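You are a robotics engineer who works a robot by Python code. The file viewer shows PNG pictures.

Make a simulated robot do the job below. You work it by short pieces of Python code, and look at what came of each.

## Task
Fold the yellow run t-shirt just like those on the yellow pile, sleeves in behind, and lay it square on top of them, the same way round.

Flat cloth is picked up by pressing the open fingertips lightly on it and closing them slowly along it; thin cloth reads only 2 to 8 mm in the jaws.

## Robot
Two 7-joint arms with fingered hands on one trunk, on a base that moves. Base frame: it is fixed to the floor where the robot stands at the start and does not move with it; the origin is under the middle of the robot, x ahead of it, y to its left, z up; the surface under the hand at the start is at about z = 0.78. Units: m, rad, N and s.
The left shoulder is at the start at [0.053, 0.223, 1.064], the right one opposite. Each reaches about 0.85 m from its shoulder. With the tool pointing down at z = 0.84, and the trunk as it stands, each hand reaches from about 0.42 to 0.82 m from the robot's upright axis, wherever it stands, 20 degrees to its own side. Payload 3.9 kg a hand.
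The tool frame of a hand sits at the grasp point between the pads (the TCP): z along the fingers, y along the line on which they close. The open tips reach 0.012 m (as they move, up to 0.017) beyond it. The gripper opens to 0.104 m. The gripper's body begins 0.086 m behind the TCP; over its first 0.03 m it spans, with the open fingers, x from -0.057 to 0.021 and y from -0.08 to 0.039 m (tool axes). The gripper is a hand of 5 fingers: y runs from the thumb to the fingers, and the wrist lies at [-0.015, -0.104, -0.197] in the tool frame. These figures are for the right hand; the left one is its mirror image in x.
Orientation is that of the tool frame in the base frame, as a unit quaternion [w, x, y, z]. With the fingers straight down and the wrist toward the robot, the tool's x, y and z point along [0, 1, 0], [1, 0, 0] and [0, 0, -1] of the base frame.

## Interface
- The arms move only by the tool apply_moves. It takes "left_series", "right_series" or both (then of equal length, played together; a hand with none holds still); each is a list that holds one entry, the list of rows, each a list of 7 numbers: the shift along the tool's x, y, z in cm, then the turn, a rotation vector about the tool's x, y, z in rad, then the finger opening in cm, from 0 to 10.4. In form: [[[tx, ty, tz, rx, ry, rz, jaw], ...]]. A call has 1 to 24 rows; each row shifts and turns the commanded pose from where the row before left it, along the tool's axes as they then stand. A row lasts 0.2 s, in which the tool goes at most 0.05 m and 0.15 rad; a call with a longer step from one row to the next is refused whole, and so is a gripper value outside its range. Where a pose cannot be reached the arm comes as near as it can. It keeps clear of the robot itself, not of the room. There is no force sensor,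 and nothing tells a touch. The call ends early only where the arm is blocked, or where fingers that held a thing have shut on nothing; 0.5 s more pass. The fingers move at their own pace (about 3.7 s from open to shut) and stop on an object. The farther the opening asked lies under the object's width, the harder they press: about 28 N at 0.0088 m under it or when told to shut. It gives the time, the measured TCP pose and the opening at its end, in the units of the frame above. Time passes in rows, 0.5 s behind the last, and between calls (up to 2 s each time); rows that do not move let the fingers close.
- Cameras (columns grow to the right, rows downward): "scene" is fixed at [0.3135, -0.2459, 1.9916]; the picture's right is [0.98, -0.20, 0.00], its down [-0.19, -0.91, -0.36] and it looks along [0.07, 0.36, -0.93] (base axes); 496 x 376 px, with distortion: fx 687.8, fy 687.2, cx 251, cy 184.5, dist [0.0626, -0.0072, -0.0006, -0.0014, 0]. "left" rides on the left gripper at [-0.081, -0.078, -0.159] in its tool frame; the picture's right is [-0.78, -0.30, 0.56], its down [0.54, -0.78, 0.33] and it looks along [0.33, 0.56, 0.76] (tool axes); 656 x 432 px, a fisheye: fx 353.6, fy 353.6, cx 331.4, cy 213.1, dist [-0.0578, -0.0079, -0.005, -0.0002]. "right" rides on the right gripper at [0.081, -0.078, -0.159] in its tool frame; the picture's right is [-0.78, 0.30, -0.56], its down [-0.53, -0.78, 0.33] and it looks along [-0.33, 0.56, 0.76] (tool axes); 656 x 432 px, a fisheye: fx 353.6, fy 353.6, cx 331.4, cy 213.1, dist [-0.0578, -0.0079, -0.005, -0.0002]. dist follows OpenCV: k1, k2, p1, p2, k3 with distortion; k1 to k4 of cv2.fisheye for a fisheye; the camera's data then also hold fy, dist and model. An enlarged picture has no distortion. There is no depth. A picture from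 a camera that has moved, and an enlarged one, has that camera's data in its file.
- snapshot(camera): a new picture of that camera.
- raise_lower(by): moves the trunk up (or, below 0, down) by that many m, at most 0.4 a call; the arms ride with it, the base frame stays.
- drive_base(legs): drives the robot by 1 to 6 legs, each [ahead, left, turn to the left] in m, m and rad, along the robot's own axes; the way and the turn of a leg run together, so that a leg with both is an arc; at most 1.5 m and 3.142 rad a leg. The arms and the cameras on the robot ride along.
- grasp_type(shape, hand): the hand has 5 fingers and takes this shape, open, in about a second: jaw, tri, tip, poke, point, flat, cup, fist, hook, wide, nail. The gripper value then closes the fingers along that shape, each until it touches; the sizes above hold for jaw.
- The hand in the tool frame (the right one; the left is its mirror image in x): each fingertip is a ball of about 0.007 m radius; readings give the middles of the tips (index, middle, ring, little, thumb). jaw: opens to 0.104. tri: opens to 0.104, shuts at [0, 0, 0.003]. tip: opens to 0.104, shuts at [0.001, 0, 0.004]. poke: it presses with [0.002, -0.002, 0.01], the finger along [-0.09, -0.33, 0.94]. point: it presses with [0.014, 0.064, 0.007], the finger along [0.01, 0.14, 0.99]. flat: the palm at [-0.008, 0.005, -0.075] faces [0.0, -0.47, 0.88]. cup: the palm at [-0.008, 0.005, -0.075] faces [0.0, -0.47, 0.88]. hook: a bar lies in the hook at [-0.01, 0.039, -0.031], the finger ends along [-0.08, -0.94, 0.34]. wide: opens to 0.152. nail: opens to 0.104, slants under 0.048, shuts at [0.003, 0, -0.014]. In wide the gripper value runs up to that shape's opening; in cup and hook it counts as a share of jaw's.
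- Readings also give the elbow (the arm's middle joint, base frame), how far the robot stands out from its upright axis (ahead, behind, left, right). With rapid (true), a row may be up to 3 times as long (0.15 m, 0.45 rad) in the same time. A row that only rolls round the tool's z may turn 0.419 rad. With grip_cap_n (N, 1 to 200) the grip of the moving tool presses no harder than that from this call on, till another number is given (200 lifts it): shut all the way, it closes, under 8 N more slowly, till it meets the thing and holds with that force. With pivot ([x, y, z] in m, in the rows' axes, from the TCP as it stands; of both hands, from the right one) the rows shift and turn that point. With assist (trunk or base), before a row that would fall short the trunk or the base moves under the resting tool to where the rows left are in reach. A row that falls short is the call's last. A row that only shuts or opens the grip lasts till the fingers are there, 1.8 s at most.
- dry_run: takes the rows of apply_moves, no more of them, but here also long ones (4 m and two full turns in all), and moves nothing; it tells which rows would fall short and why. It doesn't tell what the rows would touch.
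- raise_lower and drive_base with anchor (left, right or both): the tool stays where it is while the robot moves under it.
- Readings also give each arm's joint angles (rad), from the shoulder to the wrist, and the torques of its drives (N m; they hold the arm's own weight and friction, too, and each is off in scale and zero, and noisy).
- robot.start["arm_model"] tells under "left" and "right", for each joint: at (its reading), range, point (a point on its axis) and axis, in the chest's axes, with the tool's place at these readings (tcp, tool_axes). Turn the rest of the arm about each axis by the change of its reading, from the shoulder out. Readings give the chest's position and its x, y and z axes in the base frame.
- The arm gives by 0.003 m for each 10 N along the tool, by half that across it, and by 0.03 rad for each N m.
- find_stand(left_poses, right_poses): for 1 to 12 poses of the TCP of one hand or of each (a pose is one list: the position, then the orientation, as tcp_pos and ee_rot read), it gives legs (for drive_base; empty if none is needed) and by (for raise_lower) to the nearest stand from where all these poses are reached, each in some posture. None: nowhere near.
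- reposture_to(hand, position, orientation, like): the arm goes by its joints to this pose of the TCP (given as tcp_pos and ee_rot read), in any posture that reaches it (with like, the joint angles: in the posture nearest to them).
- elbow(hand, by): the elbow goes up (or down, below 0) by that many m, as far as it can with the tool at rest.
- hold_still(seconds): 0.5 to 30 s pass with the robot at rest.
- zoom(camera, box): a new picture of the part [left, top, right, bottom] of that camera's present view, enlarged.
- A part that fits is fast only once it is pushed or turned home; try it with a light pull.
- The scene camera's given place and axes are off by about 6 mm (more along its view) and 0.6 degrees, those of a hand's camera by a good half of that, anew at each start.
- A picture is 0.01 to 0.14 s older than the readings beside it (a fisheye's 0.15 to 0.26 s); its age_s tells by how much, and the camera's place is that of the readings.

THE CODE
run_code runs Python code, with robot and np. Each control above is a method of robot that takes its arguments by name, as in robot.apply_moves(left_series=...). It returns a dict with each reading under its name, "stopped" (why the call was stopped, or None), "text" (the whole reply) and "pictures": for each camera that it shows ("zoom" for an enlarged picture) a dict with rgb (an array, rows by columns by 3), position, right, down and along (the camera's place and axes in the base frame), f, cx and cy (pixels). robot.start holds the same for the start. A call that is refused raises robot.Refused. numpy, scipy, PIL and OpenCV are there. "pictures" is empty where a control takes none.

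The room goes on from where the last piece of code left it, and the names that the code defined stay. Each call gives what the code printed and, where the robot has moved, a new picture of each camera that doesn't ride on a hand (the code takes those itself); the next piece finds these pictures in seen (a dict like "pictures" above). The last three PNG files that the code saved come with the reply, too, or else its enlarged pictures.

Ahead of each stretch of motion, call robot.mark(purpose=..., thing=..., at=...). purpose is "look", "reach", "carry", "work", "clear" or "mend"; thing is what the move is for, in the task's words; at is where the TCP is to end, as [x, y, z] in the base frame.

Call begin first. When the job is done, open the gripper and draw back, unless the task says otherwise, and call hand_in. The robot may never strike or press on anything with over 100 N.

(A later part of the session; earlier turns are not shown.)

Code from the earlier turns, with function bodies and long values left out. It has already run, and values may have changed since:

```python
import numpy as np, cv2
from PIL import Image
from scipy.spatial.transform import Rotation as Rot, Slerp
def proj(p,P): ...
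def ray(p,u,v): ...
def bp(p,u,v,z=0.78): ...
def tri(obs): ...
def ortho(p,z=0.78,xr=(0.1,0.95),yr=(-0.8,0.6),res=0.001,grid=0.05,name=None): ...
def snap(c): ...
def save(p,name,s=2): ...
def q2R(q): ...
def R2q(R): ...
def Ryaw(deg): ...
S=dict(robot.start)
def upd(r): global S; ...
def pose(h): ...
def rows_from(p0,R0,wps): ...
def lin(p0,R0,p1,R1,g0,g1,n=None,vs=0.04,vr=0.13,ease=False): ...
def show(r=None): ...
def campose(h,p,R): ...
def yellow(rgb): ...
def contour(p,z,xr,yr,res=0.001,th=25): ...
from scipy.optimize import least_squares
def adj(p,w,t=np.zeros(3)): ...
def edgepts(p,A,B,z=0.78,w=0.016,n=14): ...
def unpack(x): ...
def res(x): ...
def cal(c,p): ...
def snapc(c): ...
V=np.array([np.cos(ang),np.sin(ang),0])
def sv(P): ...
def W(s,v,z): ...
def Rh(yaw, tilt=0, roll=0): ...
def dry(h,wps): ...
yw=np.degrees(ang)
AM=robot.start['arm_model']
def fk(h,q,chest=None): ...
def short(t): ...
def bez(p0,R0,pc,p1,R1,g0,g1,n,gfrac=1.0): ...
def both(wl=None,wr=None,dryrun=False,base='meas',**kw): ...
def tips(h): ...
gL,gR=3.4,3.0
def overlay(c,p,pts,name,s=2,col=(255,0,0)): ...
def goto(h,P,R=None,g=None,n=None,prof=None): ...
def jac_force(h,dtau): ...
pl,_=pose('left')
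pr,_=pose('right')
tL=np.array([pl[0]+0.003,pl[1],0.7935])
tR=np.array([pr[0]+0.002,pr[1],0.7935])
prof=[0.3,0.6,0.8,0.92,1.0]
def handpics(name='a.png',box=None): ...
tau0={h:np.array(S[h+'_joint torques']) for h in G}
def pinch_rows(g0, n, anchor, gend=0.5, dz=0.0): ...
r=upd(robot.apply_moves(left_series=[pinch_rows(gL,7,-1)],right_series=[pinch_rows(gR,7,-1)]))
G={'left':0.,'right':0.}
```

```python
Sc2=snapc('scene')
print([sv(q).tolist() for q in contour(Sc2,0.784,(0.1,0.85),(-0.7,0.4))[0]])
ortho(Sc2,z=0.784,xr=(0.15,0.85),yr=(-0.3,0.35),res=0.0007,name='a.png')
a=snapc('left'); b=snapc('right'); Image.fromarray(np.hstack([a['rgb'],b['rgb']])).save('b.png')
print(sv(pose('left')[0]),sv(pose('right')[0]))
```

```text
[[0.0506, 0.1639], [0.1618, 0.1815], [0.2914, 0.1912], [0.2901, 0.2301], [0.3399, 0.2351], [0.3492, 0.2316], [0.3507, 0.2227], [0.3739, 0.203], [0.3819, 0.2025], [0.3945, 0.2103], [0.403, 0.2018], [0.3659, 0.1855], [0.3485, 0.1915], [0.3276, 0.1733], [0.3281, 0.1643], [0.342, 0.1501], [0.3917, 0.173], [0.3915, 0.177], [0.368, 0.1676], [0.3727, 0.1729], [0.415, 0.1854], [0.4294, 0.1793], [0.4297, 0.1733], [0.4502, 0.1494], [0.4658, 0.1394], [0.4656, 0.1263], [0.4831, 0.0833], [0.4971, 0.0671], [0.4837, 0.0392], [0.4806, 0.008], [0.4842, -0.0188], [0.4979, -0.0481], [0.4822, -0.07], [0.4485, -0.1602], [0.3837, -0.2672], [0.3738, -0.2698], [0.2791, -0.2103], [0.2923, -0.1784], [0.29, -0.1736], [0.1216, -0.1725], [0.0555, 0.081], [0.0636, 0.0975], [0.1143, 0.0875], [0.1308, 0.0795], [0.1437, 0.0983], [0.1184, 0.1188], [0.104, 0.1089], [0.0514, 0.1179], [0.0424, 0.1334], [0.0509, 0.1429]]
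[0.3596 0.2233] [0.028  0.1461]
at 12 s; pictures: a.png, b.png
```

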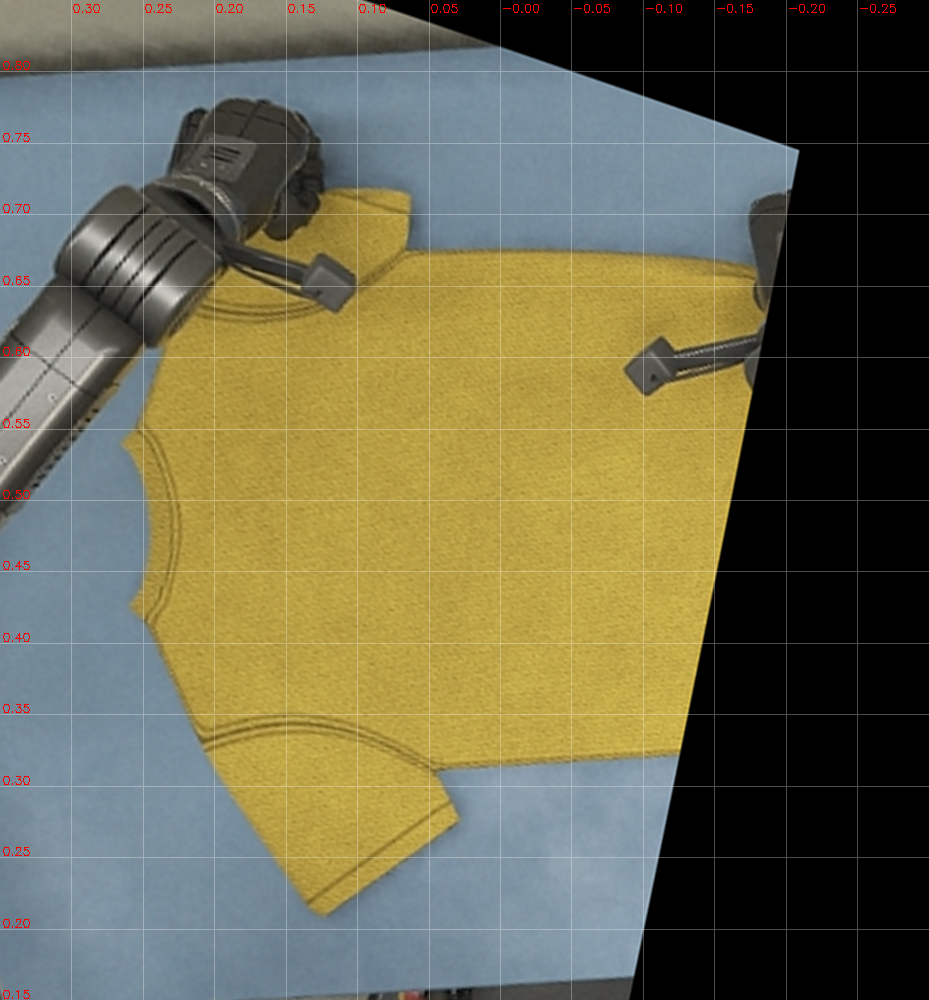

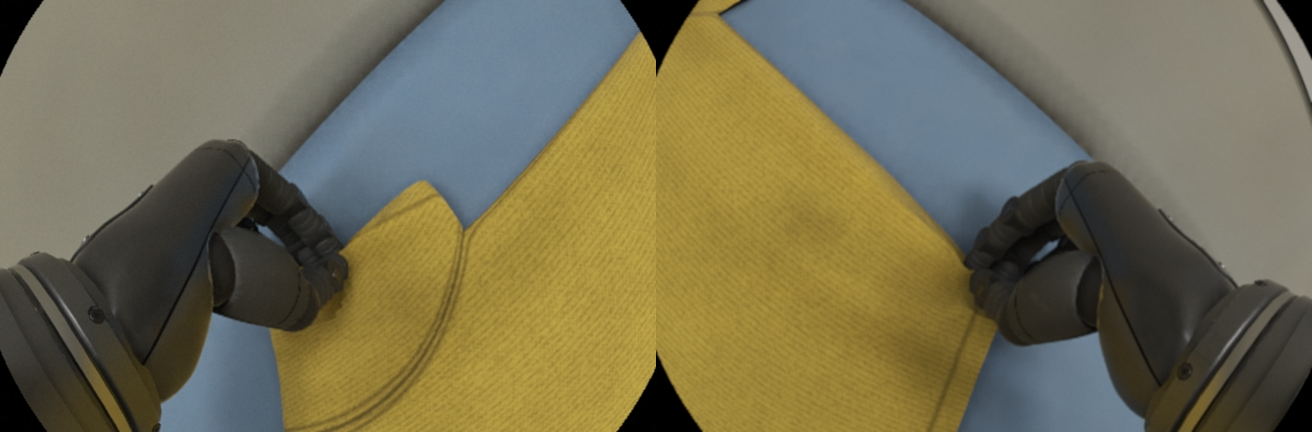

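```python
def arc(h,P1,R1,hgt,n,g=0.0,rotprof=None):
    p,R0=pose(h); P1=np.array(P1); w=(R0.inv()*R1).as_rotvec(); out=[]
    for i in range(1,n+1):
        s0=i/n; s=0.55*s0+0.45*(3*s0*s0-2*s0**3); a=np.pi*s; f=(1-np.cos(a))/2
        f=0.85*f+0.15*s
        P=p+(P1-p)*f; P[2]=p[2]+(P1[2]-p[2])*s+hgt*np.sin(a)
        out.append((P,R0*Rot.from_rotvec(w*(s if rotprof is None else rotprof(s))),g))
    return out
eL=W(0.360,-0.008,0.812); eR=W(0.028,0.064,0.810)
wl=arc('left',eL,Rh(5,35),0.092,14); wr=arc('right',eR,Rh(12,35),0.03,14)
t=both(wl,wr,dryrun=True); print(t)
if t.startswith('every'):
    robot.mark(purpose='work',thing='fold the far side and sleeve of the yellow run t-shirt in',at=[float(a) for a in eL])
    r=both(wl,wr); show(r)
    Sc2=snapc('scene'); ortho(Sc2,z=0.788,xr=(0.15,0.85),yr=(-0.3,0.35),res=0.0007,name='a.png')
    a=snapc('left'); b=snapc('right'); save(a,'b.png',1.6); save(b,'c.png',1.6)
```

```text
every row is in reach
left fingertips at the last pose, as now bent (base frame): [[0.487, 0.123, 0.815], [0.481, 0.136, 0.813], [0.475, 0.151, 0.813], [0.469, 0.165, 0.824], [0.473, 0.122, 0.813]]
right fingertips at the last pose, as now bent (base frame): [[0.574, -0.197, 0.812], [0.575, -0.214, 0.811], [0.575, -0.231, 0.812], [0.573, -0.247, 0.823], [0.565, -0.205, 0.81]]
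t 15.6 stopped stopped in row 13 (right hand): the arm was blocked; the commanded pose is now the measured one
left [0.4908 0.1252 0.8523] [0.175 0.673 0.694 0.186] w 0.005 q [1.356, 0.763, -1.555, 2.353, 0.054, -1.621, 1.566] tau [11.68, 0.88, 6.14, 2.29, -1.3, -0.09, -0.02] elb [0.287, 0.435, 0.975]
right [ 0.5736 -0.2008  0.8302] [0.167 0.61  0.75  0.195] w 0.0018 q [0.579, 0.731, -0.497, 2.063, -2.848, 0.967, -2.525] tau [10.8, 5.7, 6.97, 4.29, -0.47, -0.87, -0.07] elb [0.173, -0.435, 0.844]
base [-0.001, -0.0013, -0.0] chest [0.0139, 0.0012, 1.0697] trunk [-0.188, 0.203]
at 16 s; pictures: scene, a.png, b.png, c.png
```

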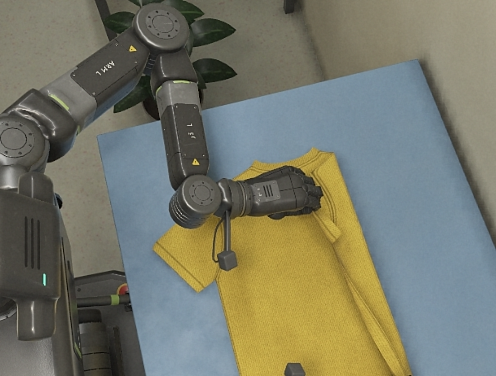

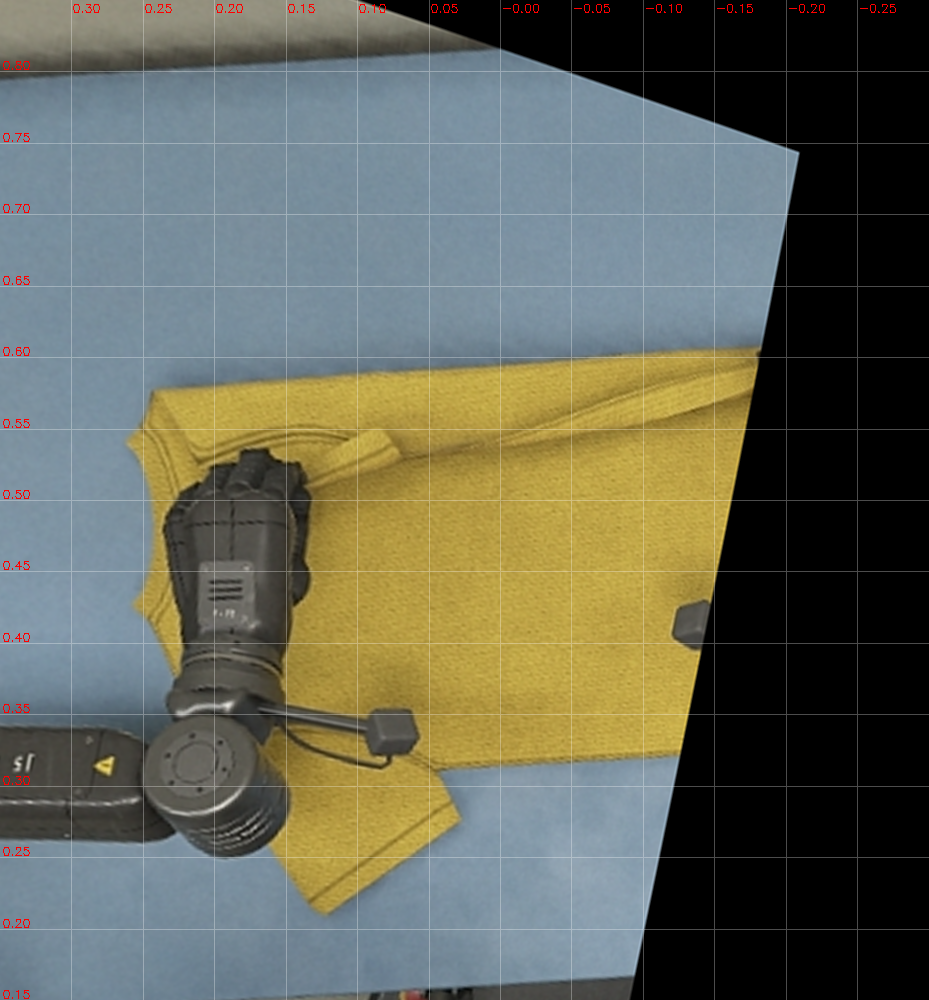

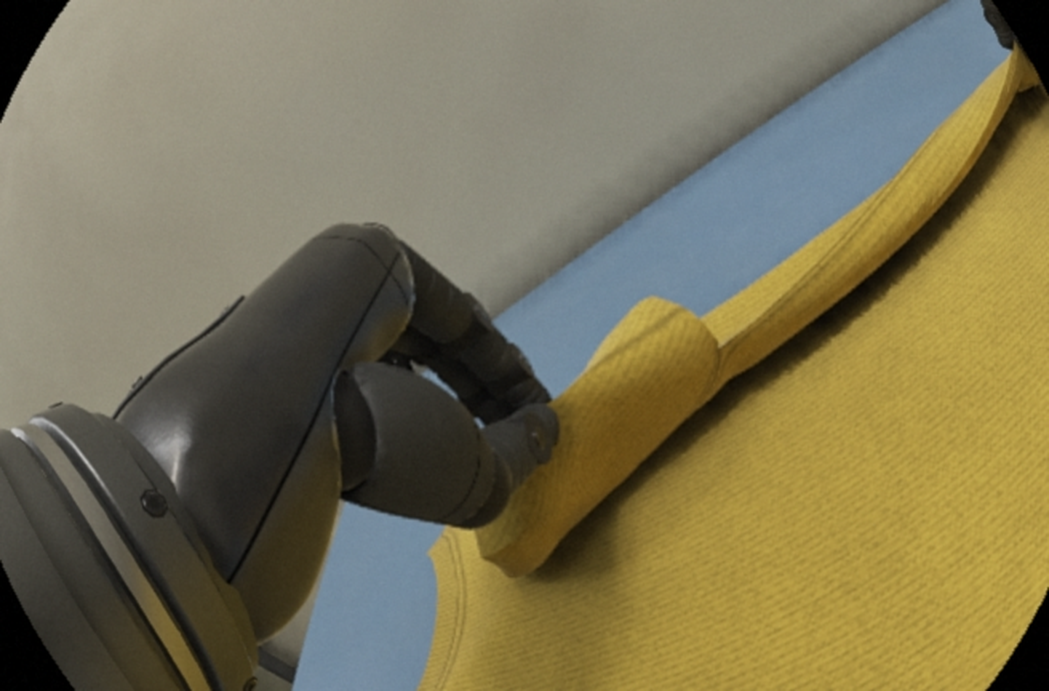

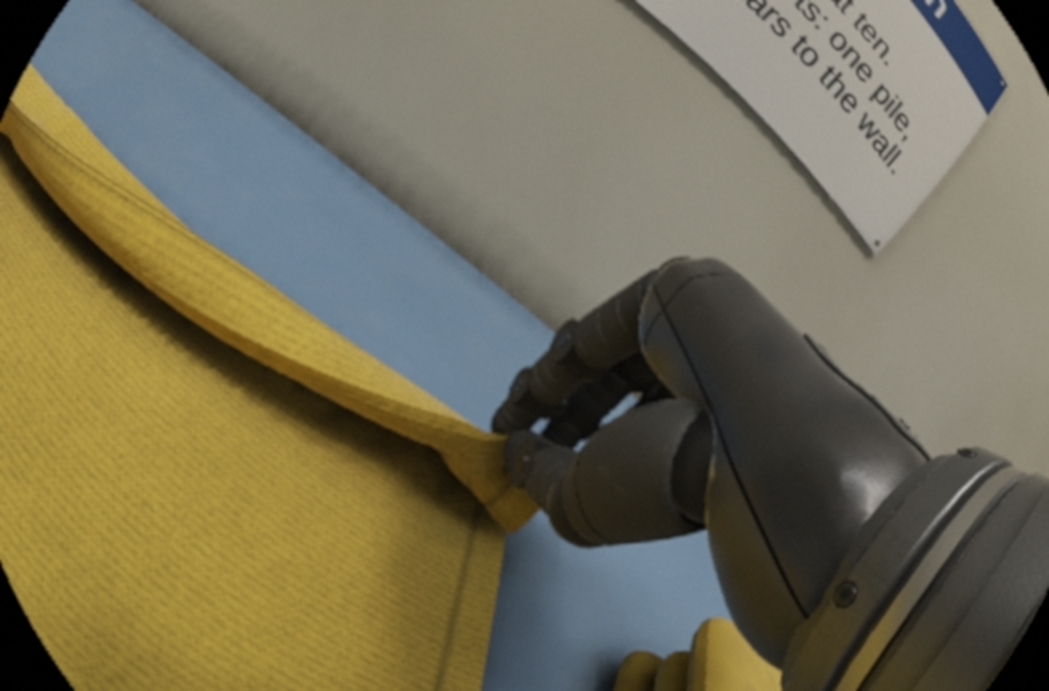

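```python
def ik_family(h,P,R,q0,chest=None,ez=None):
    lo,hi=np.array(AM[h]['range']).T
    def f(q):
        p,Rr,pts=fk(h,q,chest); r=list((p-P)*10)+list((Rr.inv()*R).as_rotvec())
        if ez is not None: r.append((pts[3][2]-ez)*3)
        return np.r_[r,1e-4*(q-q0)]
    s=least_squares(f,np.array(q0,float),method='lm'); q=s.x
    return q,np.linalg.norm(s.fun[:7]),fk(h,q,chest)[2][3],np.minimum(q-lo,hi-q).min()
q0=np.array(S['right_joint angles'])
for yaw,tilt in [(12,30),(12,20),(12,15),(20,20),(25,25),(30,30)]:
    for ez in (0.86,0.90,0.94):
        q,e,el,m=ik_family('right',eR,Rh(yaw,tilt),q0,ez=ez); print(yaw,tilt,ez,np.round(q,2),round(e,4),np.round(el,3),round(m,2))
for h in G: print(h,S[h+'_fingertips'],sv(pose(h)[0]))
Zp=robot.zoom(camera='right',box=[340,300,520,432])['pictures']['zoom']
handpics('a.png'); save(Zp,'b.png',1)
```

```text
12 30 0.86 [ 0.57  0.82 -0.59  2.06 -2.9   0.87 -2.39] 0.0 [ 0.162 -0.454  0.86 ] -0.04
12 30 0.9 [ 0.73  0.94 -0.82  2.06 -2.96  0.84 -2.18] 0.0 [ 0.176 -0.478  0.9  ] -0.1
12 30 0.94 [ 0.94  1.02 -1.09  2.06 -3.02  0.81 -1.97] 0.0 [ 0.19  -0.492  0.94 ] -0.16
12 20 0.86 [ 0.67  0.76 -0.56  2.01 -2.69  1.09 -2.55] 0.0 [ 0.188 -0.44   0.86 ] 0.17
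12 20 0.9 [ 0.81  0.88 -0.78  2.01 -2.69  1.01 -2.38] 0.0 [ 0.198 -0.466  0.9  ] 0.18
12 20 0.94 [ 1.    0.97 -1.03  2.01 -2.69  0.95 -2.21] 0.0 [ 0.208 -0.482  0.94 ] 0.17
12 15 0.86 [ 0.72  0.72 -0.55  1.98 -2.62  1.2  -2.61] 0.0 [ 0.203 -0.43   0.86 ] 0.24
12 15 0.9 [ 0.85  0.84 -0.76  1.98 -2.59  1.11 -2.45] 0.0 [ 0.21  -0.458  0.9  ] 0.28
12 15 0.94 [ 1.03  0.93 -1.    1.98 -2.57  1.03 -2.31] 0.0 [ 0.219 -0.476  0.94 ] 0.29
20 20 0.86 [ 0.65  0.77 -0.5   1.97 -2.51  1.   -2.77] 0.0 [ 0.182 -0.443  0.86 ] 0.23
20 20 0.9 [ 0.78  0.9  -0.71  1.97 -2.51  0.9  -2.6 ] 0.0 [ 0.19 -0.47  0.9 ] 0.35
20 20 0.94 [ 0.96  0.99 -0.97  1.97 -2.53  0.81 -2.44] 0.0 [ 0.199 -0.488  0.94 ] 0.33
25 25 0.86 [ 0.58  0.8  -0.46  1.96 -2.43  0.83 -2.89] 0.0 [ 0.166 -0.452  0.86 ] 0.11
25 25 0.9 [ 0.71  0.93 -0.68  1.96 -2.46  0.72 -2.71] 0.0 [ 0.174 -0.479  0.9  ] 0.3
25 25 0.94 [ 0.9   1.03 -0.95  1.96 -2.52  0.63 -2.51] 0.0 [ 0.184 -0.496  0.94 ] 0.35
30 30 0.86 [ 0.53  0.83 -0.43  1.93 -2.28  0.67 -3.06] 0.0 [ 0.152 -0.459  0.86 ] -0.06
30 30 0.9 [ 0.66  0.96 -0.65  1.93 -2.34  0.55 -2.87] 0.0 [ 0.161 -0.484  0.9  ] 0.14
30 30 0.94 [ 0.85  1.06 -0.93  1.93 -2.45  0.44 -2.63] 0.0 [ 0.172 -0.501  0.94 ] 0.37
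left [[-0.0007, 0.0134, 0.0041], [0.0114, 0.0068, 0.0029], [0.0274, 0.0037, -0.0001], [0.0419, 0.0072, -0.0119], [-0.0014, 0.0004, -0.0007]] [0.3615 0.0098]
right [[0.0064, 0.0113, 0.0058], [-0.012, 0.0078, 0.0025], [-0.0268, 0.0032, -0.0001], [-0.043, 0.0047, -0.0112], [-0.0002, 0.0024, -0.0018]] [0.0312 0.0732]
at 16 s; pictures: a.png, b.png
```

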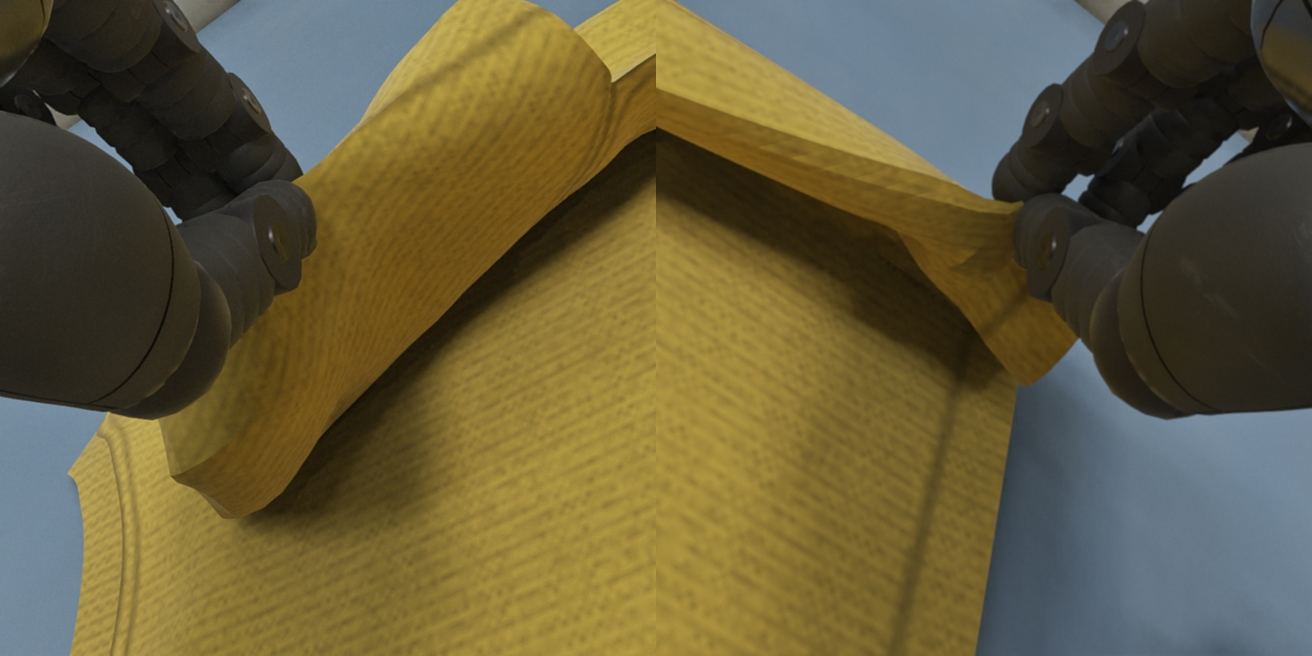

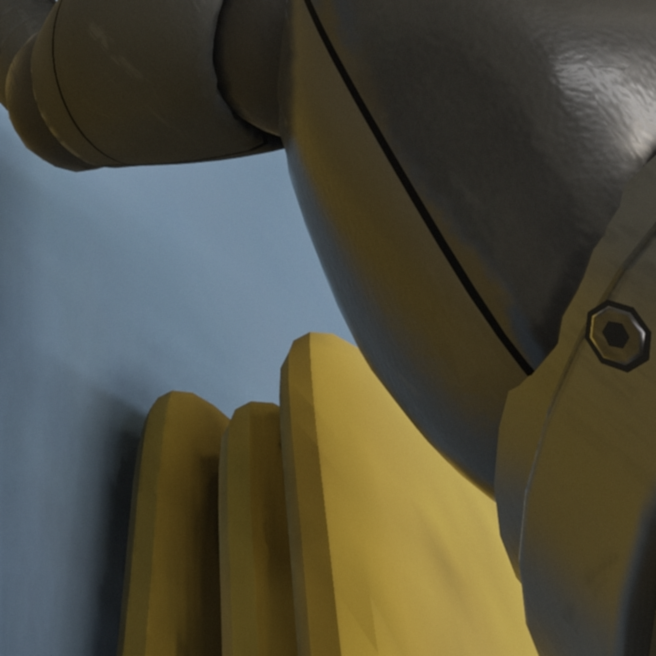

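```python
robot.mark(purpose='mend',thing='right elbow clear of the table while folding the yellow run t-shirt',at=[float(a) for a in W(0.030,0.069,0.828)])
r=both(goto('left',W(0.360,-0.002,0.832),Rh(5,32),n=2),goto('right',W(0.030,0.069,0.828),Rh(19,25),n=2)); show(r)
if S['right_elbow'][2]<0.9:
    r=upd(robot.elbow(hand='right',by=float(0.935-S['right_elbow'][2]))); show(r)
Sc2=snapc('scene'); ortho(Sc2,z=0.79,xr=(0.15,0.85),yr=(-0.3,0.35),res=0.0007,name='a.png')
a=snapc('left'); b=snapc('right'); Image.fromarray(np.hstack([a['rgb'],b['rgb']])).save('b.png')
```

```text
t 17.3 stopped None
left [0.4798 0.1211 0.8322] [0.183 0.65  0.709 0.204] w 0.005 q [1.283, 0.71, -1.607, 2.347, -0.091, -1.724, 1.62] tau [11.6, 1.62, 6.04, 2.54, -1.16, 0.02, -0.06] elb [0.289, 0.422, 0.953]
right [ 0.5705 -0.2045  0.8283] [0.124 0.567 0.795 0.179] w 0.0018 q [0.661, 0.829, -0.543, 2.014, -2.573, 0.909, -2.655] tau [11.17, 4.87, 7.56, 2.83, -0.55, -0.97, -0.02] elb [0.18, -0.458, 0.873]
base [-0.0008, -0.0016, -0.0] chest [0.0146, -0.0005, 1.07] trunk [-0.188, 0.203]
t 18.3 stopped None
left [0.48   0.1212 0.8325] [0.183 0.65  0.709 0.204] w 0.005 q [1.281, 0.71, -1.609, 2.346, -0.093, -1.723, 1.621] tau [10.57, 1.1, 5.52, 2.45, -1.36, 0.01, 0.02] elb [0.289, 0.422, 0.954]
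right [ 0.5704 -0.2038  0.8283] [0.124 0.568 0.794 0.178] w 0.0018 q [0.867, 0.981, -0.855, 2.012, -2.621, 0.798, -2.405] tau [10.89, 5.01, 7.97, 2.25, -0.44, -0.85, -0.09] elb [0.191, -0.487, 0.928]
base [-0.0008, -0.0016, -0.0] chest [0.0142, -0.0005, 1.071] trunk [-0.188, 0.203]
at 19 s; pictures: scene, a.png, b.png
```

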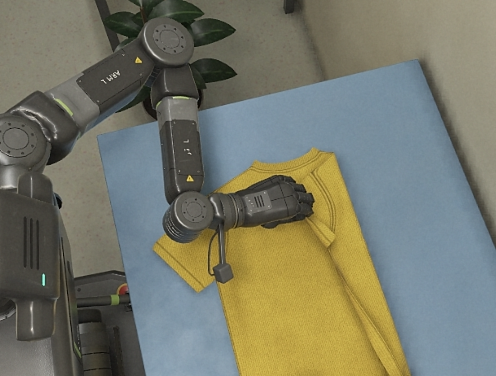

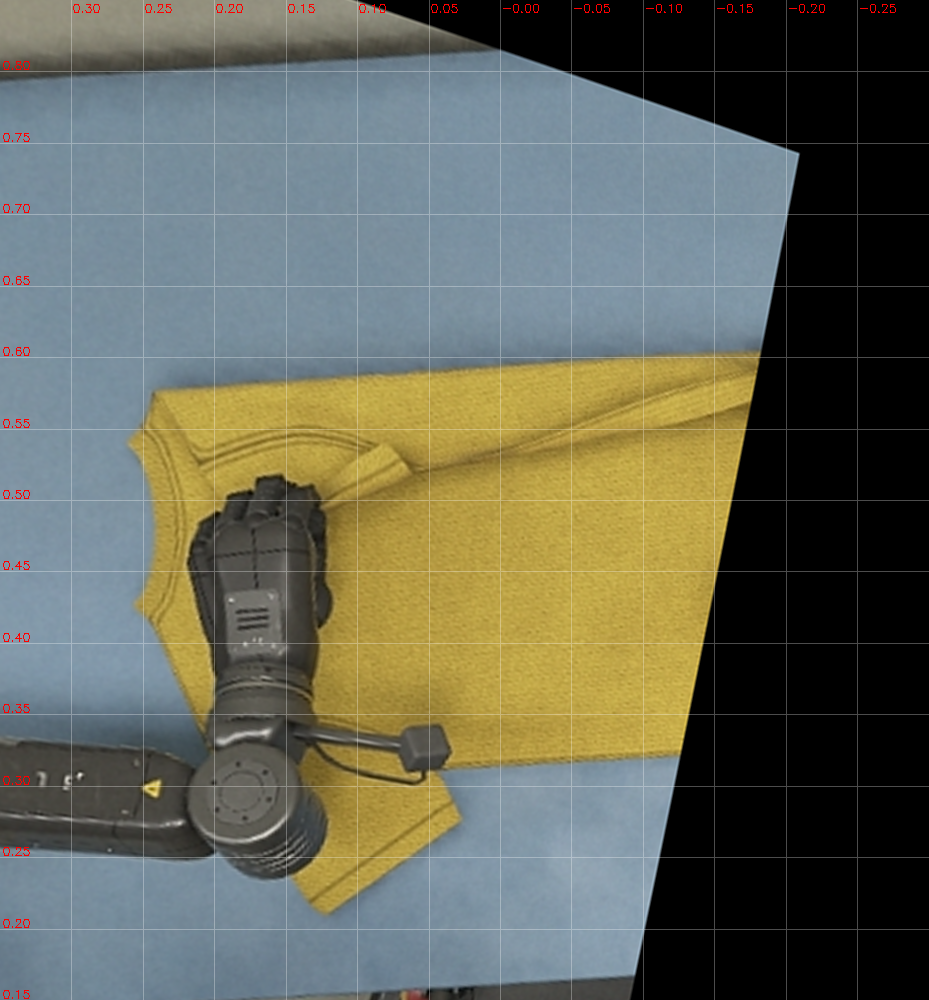

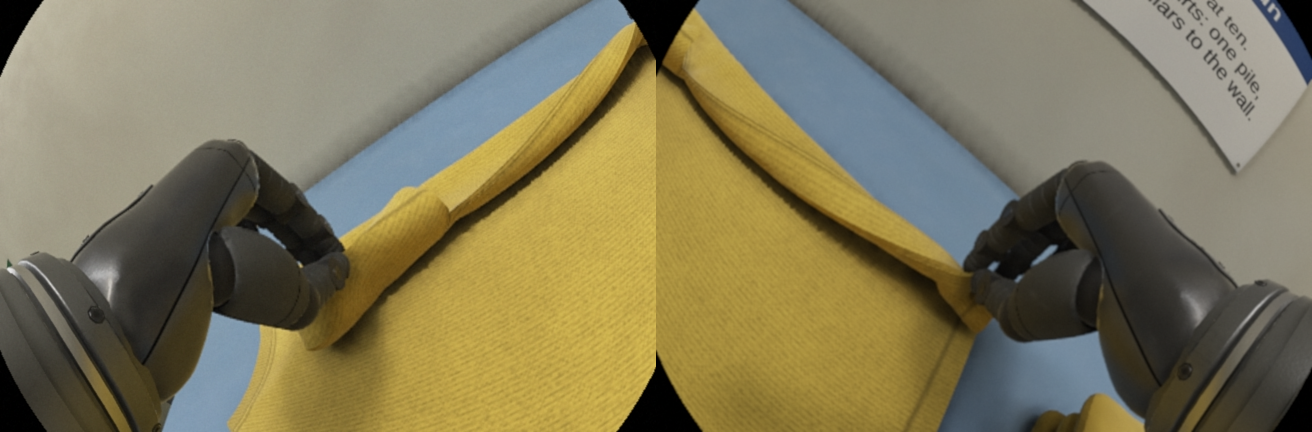

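```python
eL=W(0.360,-0.016,0.814); eR=W(0.030,0.063,0.812)
wl=goto('left',eL,Rh(5,32),n=2); wr=goto('right',eR,Rh(19,25),n=2)
for g in (0.9,1.5,2.0):
    wl.append((eL,Rh(5,32),g)); wr.append((eR,Rh(19,25),g))
t=both(wl,wr,dryrun=True); print(short(t))
if t.startswith('every'):
    robot.mark(purpose='work',thing='lay the far flap of the yellow run t-shirt down',at=[float(a) for a in eL])
    r=both(wl,wr); show(r); G={'left':2.,'right':2.}
def look(z=0.79,xr=(0.15,0.85),yr=(-0.3,0.35)):
    global Sc2,PL,PR
    Sc2=snapc('scene'); ortho(Sc2,z=z,xr=xr,yr=yr,res=0.0007,name='a.png')
    PL=snapc('left'); PR=snapc('right'); save(PL,'b.png',1.5); save(PR,'c.png',1.5)
look()
```

```text
every row is in reach
t 21.2 stopped None
left [0.465  0.1226 0.8132] [0.188 0.649 0.709 0.202] w 0.0184 q [1.241, 0.717, -1.667, 2.36, -0.173, -1.733, 1.667] tau [10.23, 1.78, 5.29, 2.73, -1.38, -0.05, 0.02] elb [0.282, 0.424, 0.944]
right [ 0.5629 -0.2027  0.8116] [0.125 0.567 0.795 0.175] w 0.0194 q [0.822, 0.981, -0.855, 2.021, -2.672, 0.784, -2.386] tau [11.57, 5.14, 7.95, 2.93, -0.54, -0.77, -0.09] elb [0.184, -0.487, 0.921]
base [-0.0008, -0.0016, -0.0] chest [0.0142, -0.0006, 1.0706] trunk [-0.188, 0.203]
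at 21 s; pictures: scene, a.png, b.png, c.png
```

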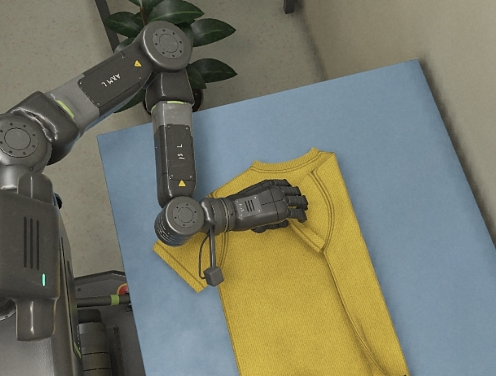

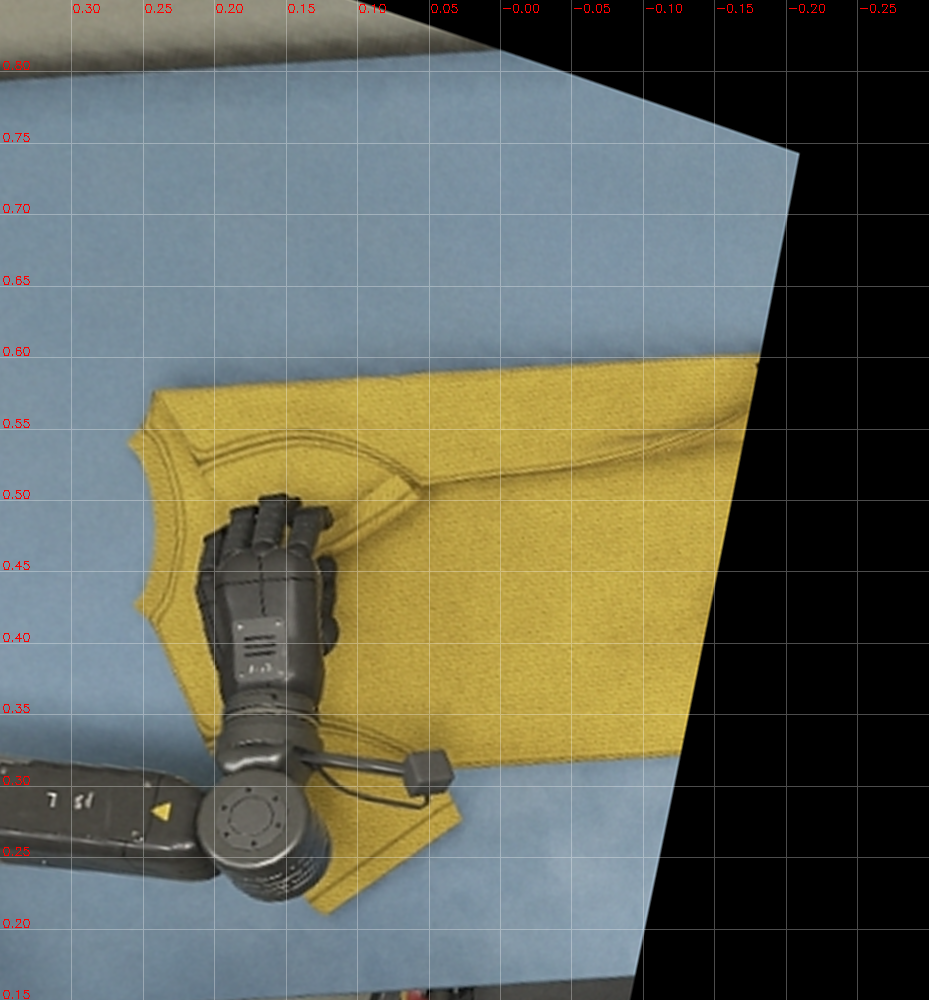

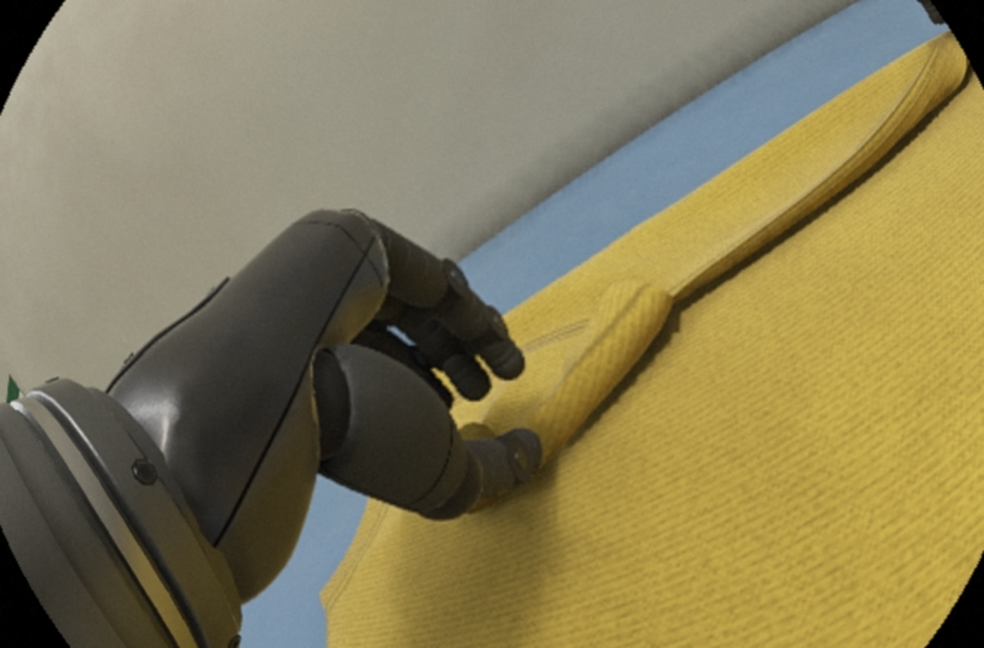

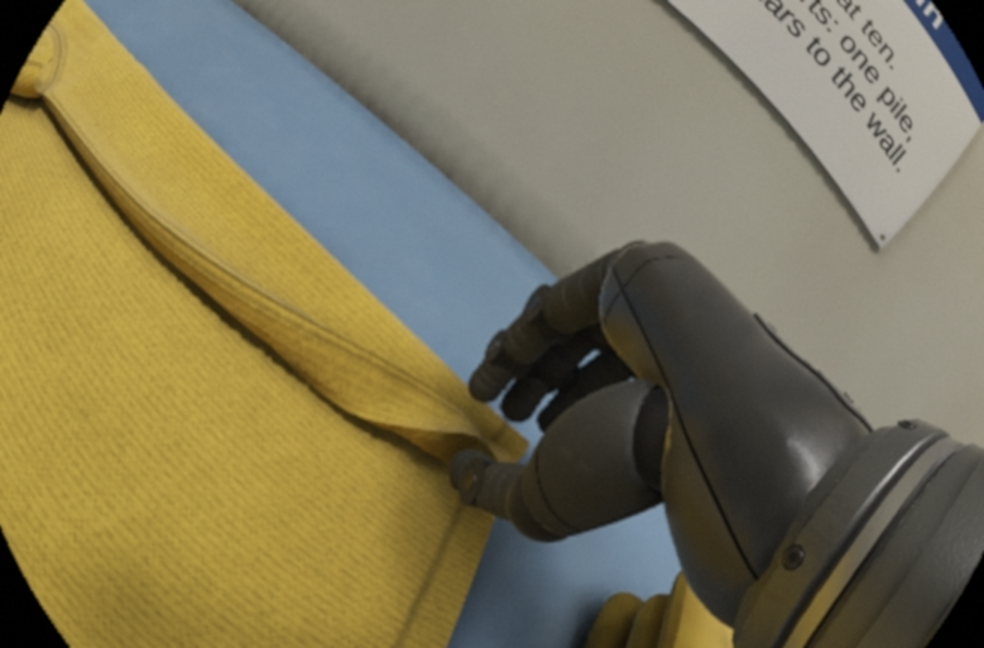

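```python
zl=robot.zoom(camera='left',box=[270,170,470,370])['pictures']['zoom']; zr=robot.zoom(camera='right',box=[190,180,390,380])['pictures']['zoom']
Image.fromarray(np.hstack([zl['rgb'],zr['rgb']])).save('a.png')
zl2=robot.zoom(camera='left',box=[550,0,656,106])['pictures']['zoom']; zr2=robot.zoom(camera='right',box=[0,0,110,110])['pictures']['zoom']
Image.fromarray(np.hstack([zl2['rgb'],zr2['rgb']])).save('b.png')
for h in G: print(h,np.round(tips(h),4).tolist())
```

```text
left [[0.4818, 0.1176, 0.8192], [0.4808, 0.1355, 0.8191], [0.4768, 0.1503, 0.8227], [0.4705, 0.1664, 0.8332], [0.4513, 0.1215, 0.8016]]
right [[0.5774, -0.1915, 0.8149], [0.5827, -0.2073, 0.8147], [0.5864, -0.2239, 0.8185], [0.5892, -0.2402, 0.8309], [0.5495, -0.2075, 0.8015]]
at 21 s; pictures: a.png, b.png
```

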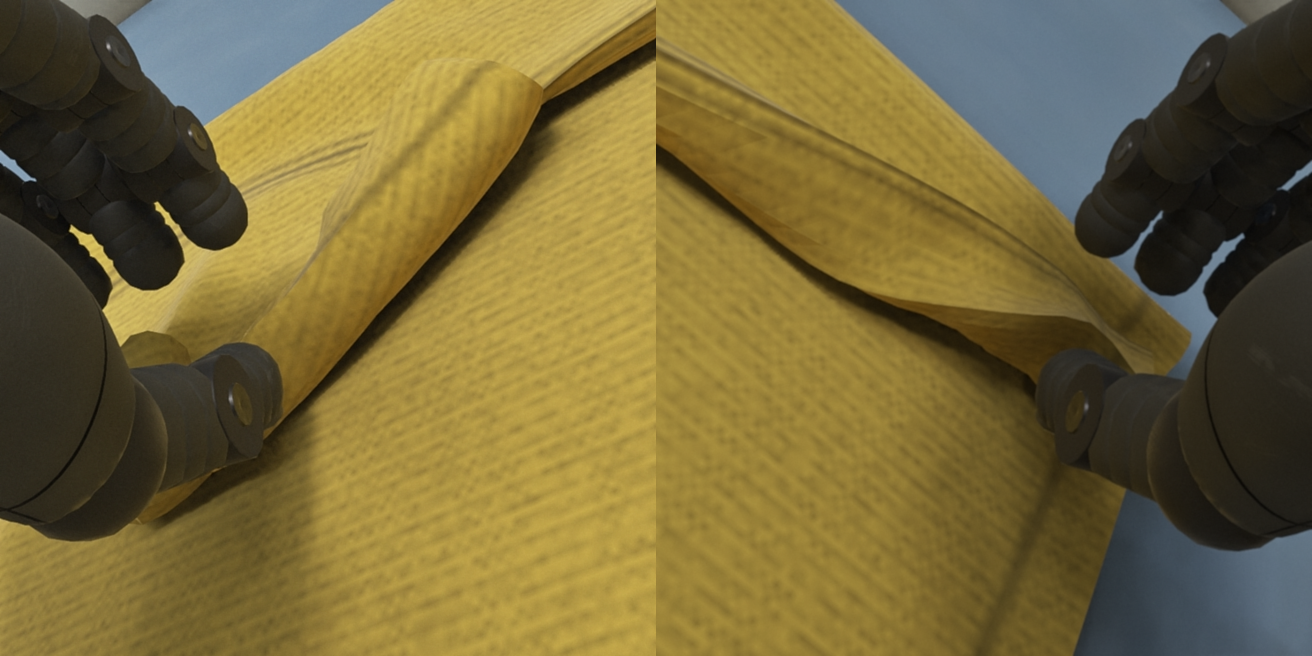

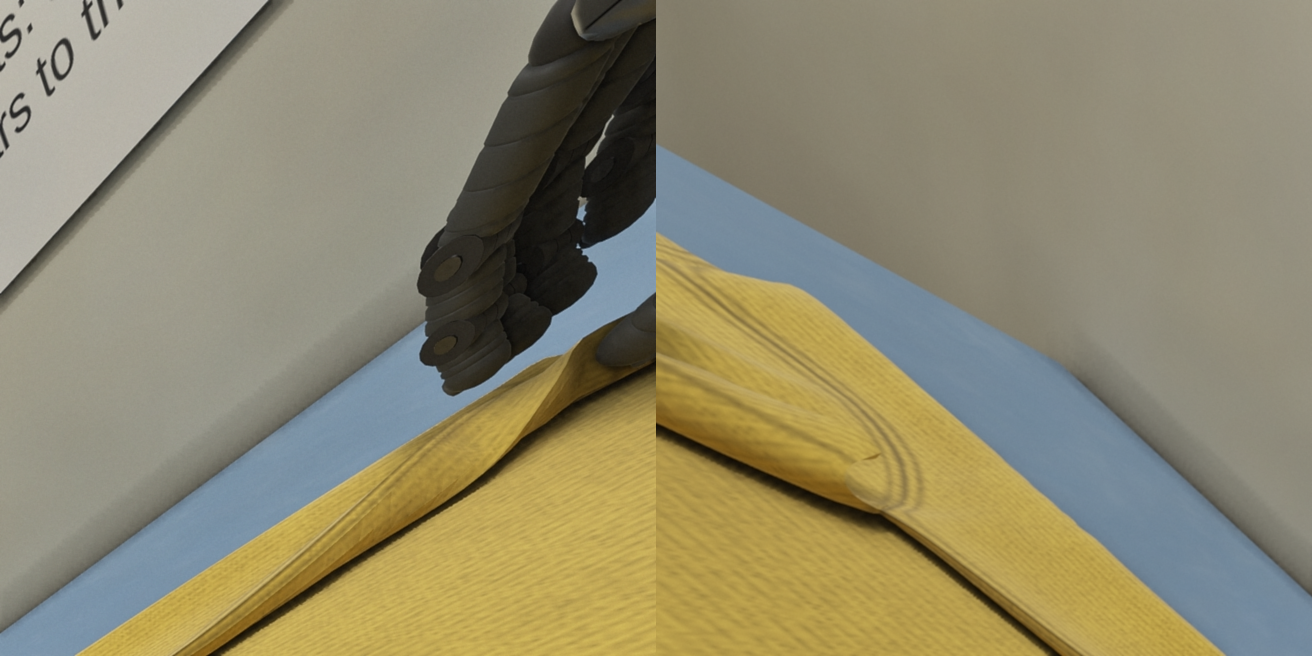

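```python
def path(h,keys):
    # keys: list of (P,R,g,n)
    p,R=pose(h); g=G[h]; out=[]
    for P,R1,g1,n in keys:
        out+=lin(p,R,P,R1,g,g1,n=n); p,R,g=np.array(P),R1,g1
    return out
wl=path('left',[(W(0.358,-0.040,0.808),Rh(3,16),2.6,3),(W(0.355,-0.080,0.806),Rh(0,4),3.0,3),(W(0.355,-0.088,0.845),Rh(0,0),3.4,2)])
wr=path('right',[(W(0.030,0.042,0.807),Rh(14,11),2.6,3),(W(0.030,0.005,0.806),Rh(8,2),3.0,3),(W(0.030,-0.02,0.845),Rh(6,0),3.0,2)])
t=both(wl,wr,dryrun=True); print(short(t))
if t.startswith('every'):
    robot.mark(purpose='clear',thing='far flap of the yellow run t-shirt',at=[float(a) for a in wl[-1][0]])
    r=both(wl,wr); show(r); G={'left':3.4,'right':3.0}
    look()
```

```text
every row is in reach
t 23.3 stopped None
left [0.3933 0.1128 0.8449] [-0.001  0.706  0.708  0.   ] w 0.0328 q [1.384, 0.723, -1.325, 2.44, 0.763, -1.796, 1.531] tau [10.77, 1.69, 5.48, 1.33, -0.89, 0.02, 0.01] elb [0.298, 0.425, 0.986]
right [ 0.481  -0.2076  0.8451] [0.002 0.666 0.746 0.001] w 0.0295 q [1.066, 0.939, -0.873, 2.189, -2.323, 1.499, -2.244] tau [12.25, 2.71, 7.76, 1.32, -0.5, -0.37, -0.12] elb [0.224, -0.478, 0.951]
base [-0.0008, -0.0016, -0.0] chest [0.0141, -0.0005, 1.0711] trunk [-0.188, 0.203]
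at 23 s; pictures: scene, a.png, b.png, c.png
```

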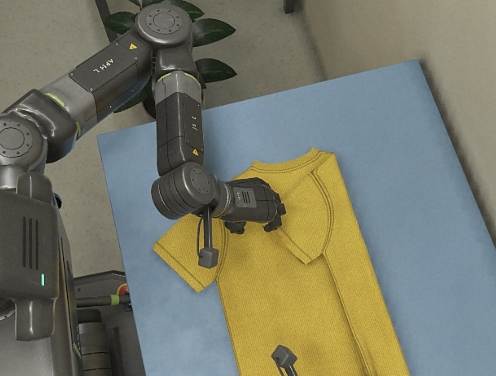

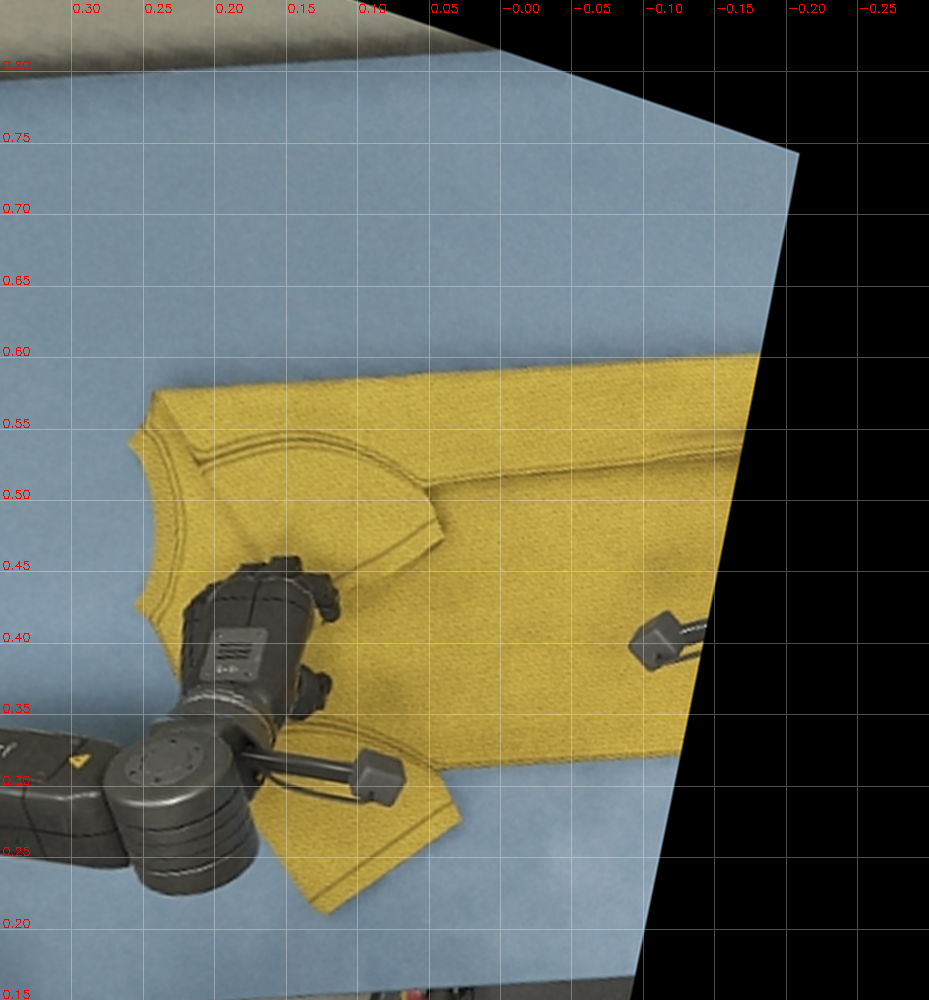

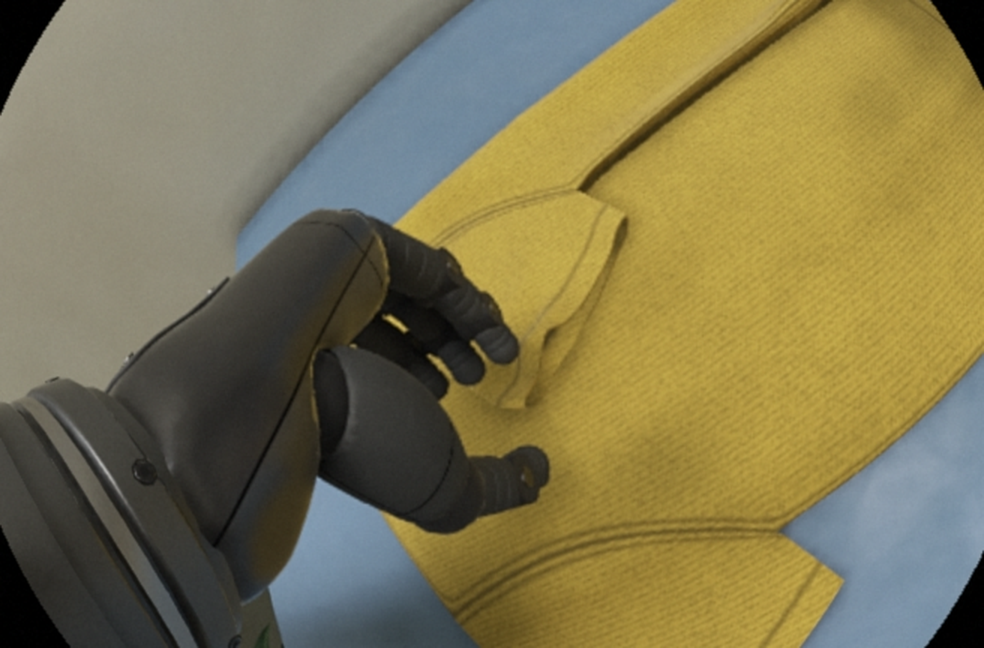

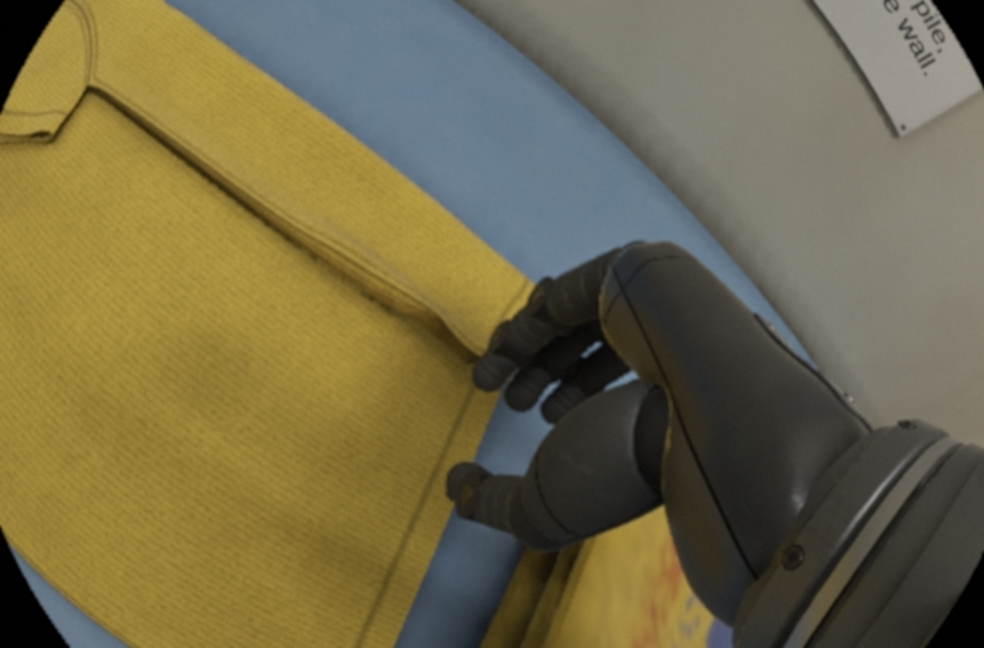

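```python
sh=np.array([0.16,0,0])
print(short(dry('left',[(W(0.358,-0.231,0.845)+sh,Rh(yw+10)),(W(0.358,-0.231,0.792)+sh,Rh(yw+10)),(W(0.358,-0.1,0.9)+sh,Rh(yw,-15)),(W(0.358,0.02,0.812)+sh,Rh(yw-5,-32)),(W(0.358,0.10,0.806)+sh,Rh(yw-5,-4))])))
print(short(dry('right',[(W(0.028,-0.146,0.845)+sh,Rh(yw)),(W(0.028,-0.146,0.792)+sh,Rh(yw)),(W(0.028,-0.1,0.83)+sh,Rh(yw,-15)),(W(0.028,-0.05,0.812)+sh,Rh(yw,-32)),(W(0.028,0.0,0.806)+sh,Rh(yw,-4))])))
robot.mark(purpose='reach',thing='near sleeve and near hem corner of the yellow run t-shirt',at=[float(a) for a in pose('left')[0]-sh])
r=upd(robot.drive_base(legs=[[-0.16,0,0]])); show(r)
look()
```

```text
every row is in reach
every row is in reach
t 25.4 stopped None
left [0.2327 0.114  0.8449] [-0.001  0.705  0.71   0.001] w 0.0328 q [1.384, 0.721, -1.326, 2.438, 0.759, -1.794, 1.529] tau [10.74, 0.89, 5.61, 1.35, -0.84, 0.0, 0.01] elb [0.136, 0.426, 0.986]
right [ 0.3204 -0.206   0.8443] [ 0.     0.668  0.744 -0.001] w 0.0295 q [1.066, 0.935, -0.874, 2.187, -2.325, 1.506, -2.238] tau [12.67, 3.09, 7.32, 1.48, -0.52, -0.4, -0.06] elb [0.065, -0.477, 0.951]
base [-0.1625, 0.0008, 0.004] chest [-0.1468, -0.0007, 1.0712] trunk [-0.189, 0.203]
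at 25 s; pictures: scene, a.png, b.png, c.png
```

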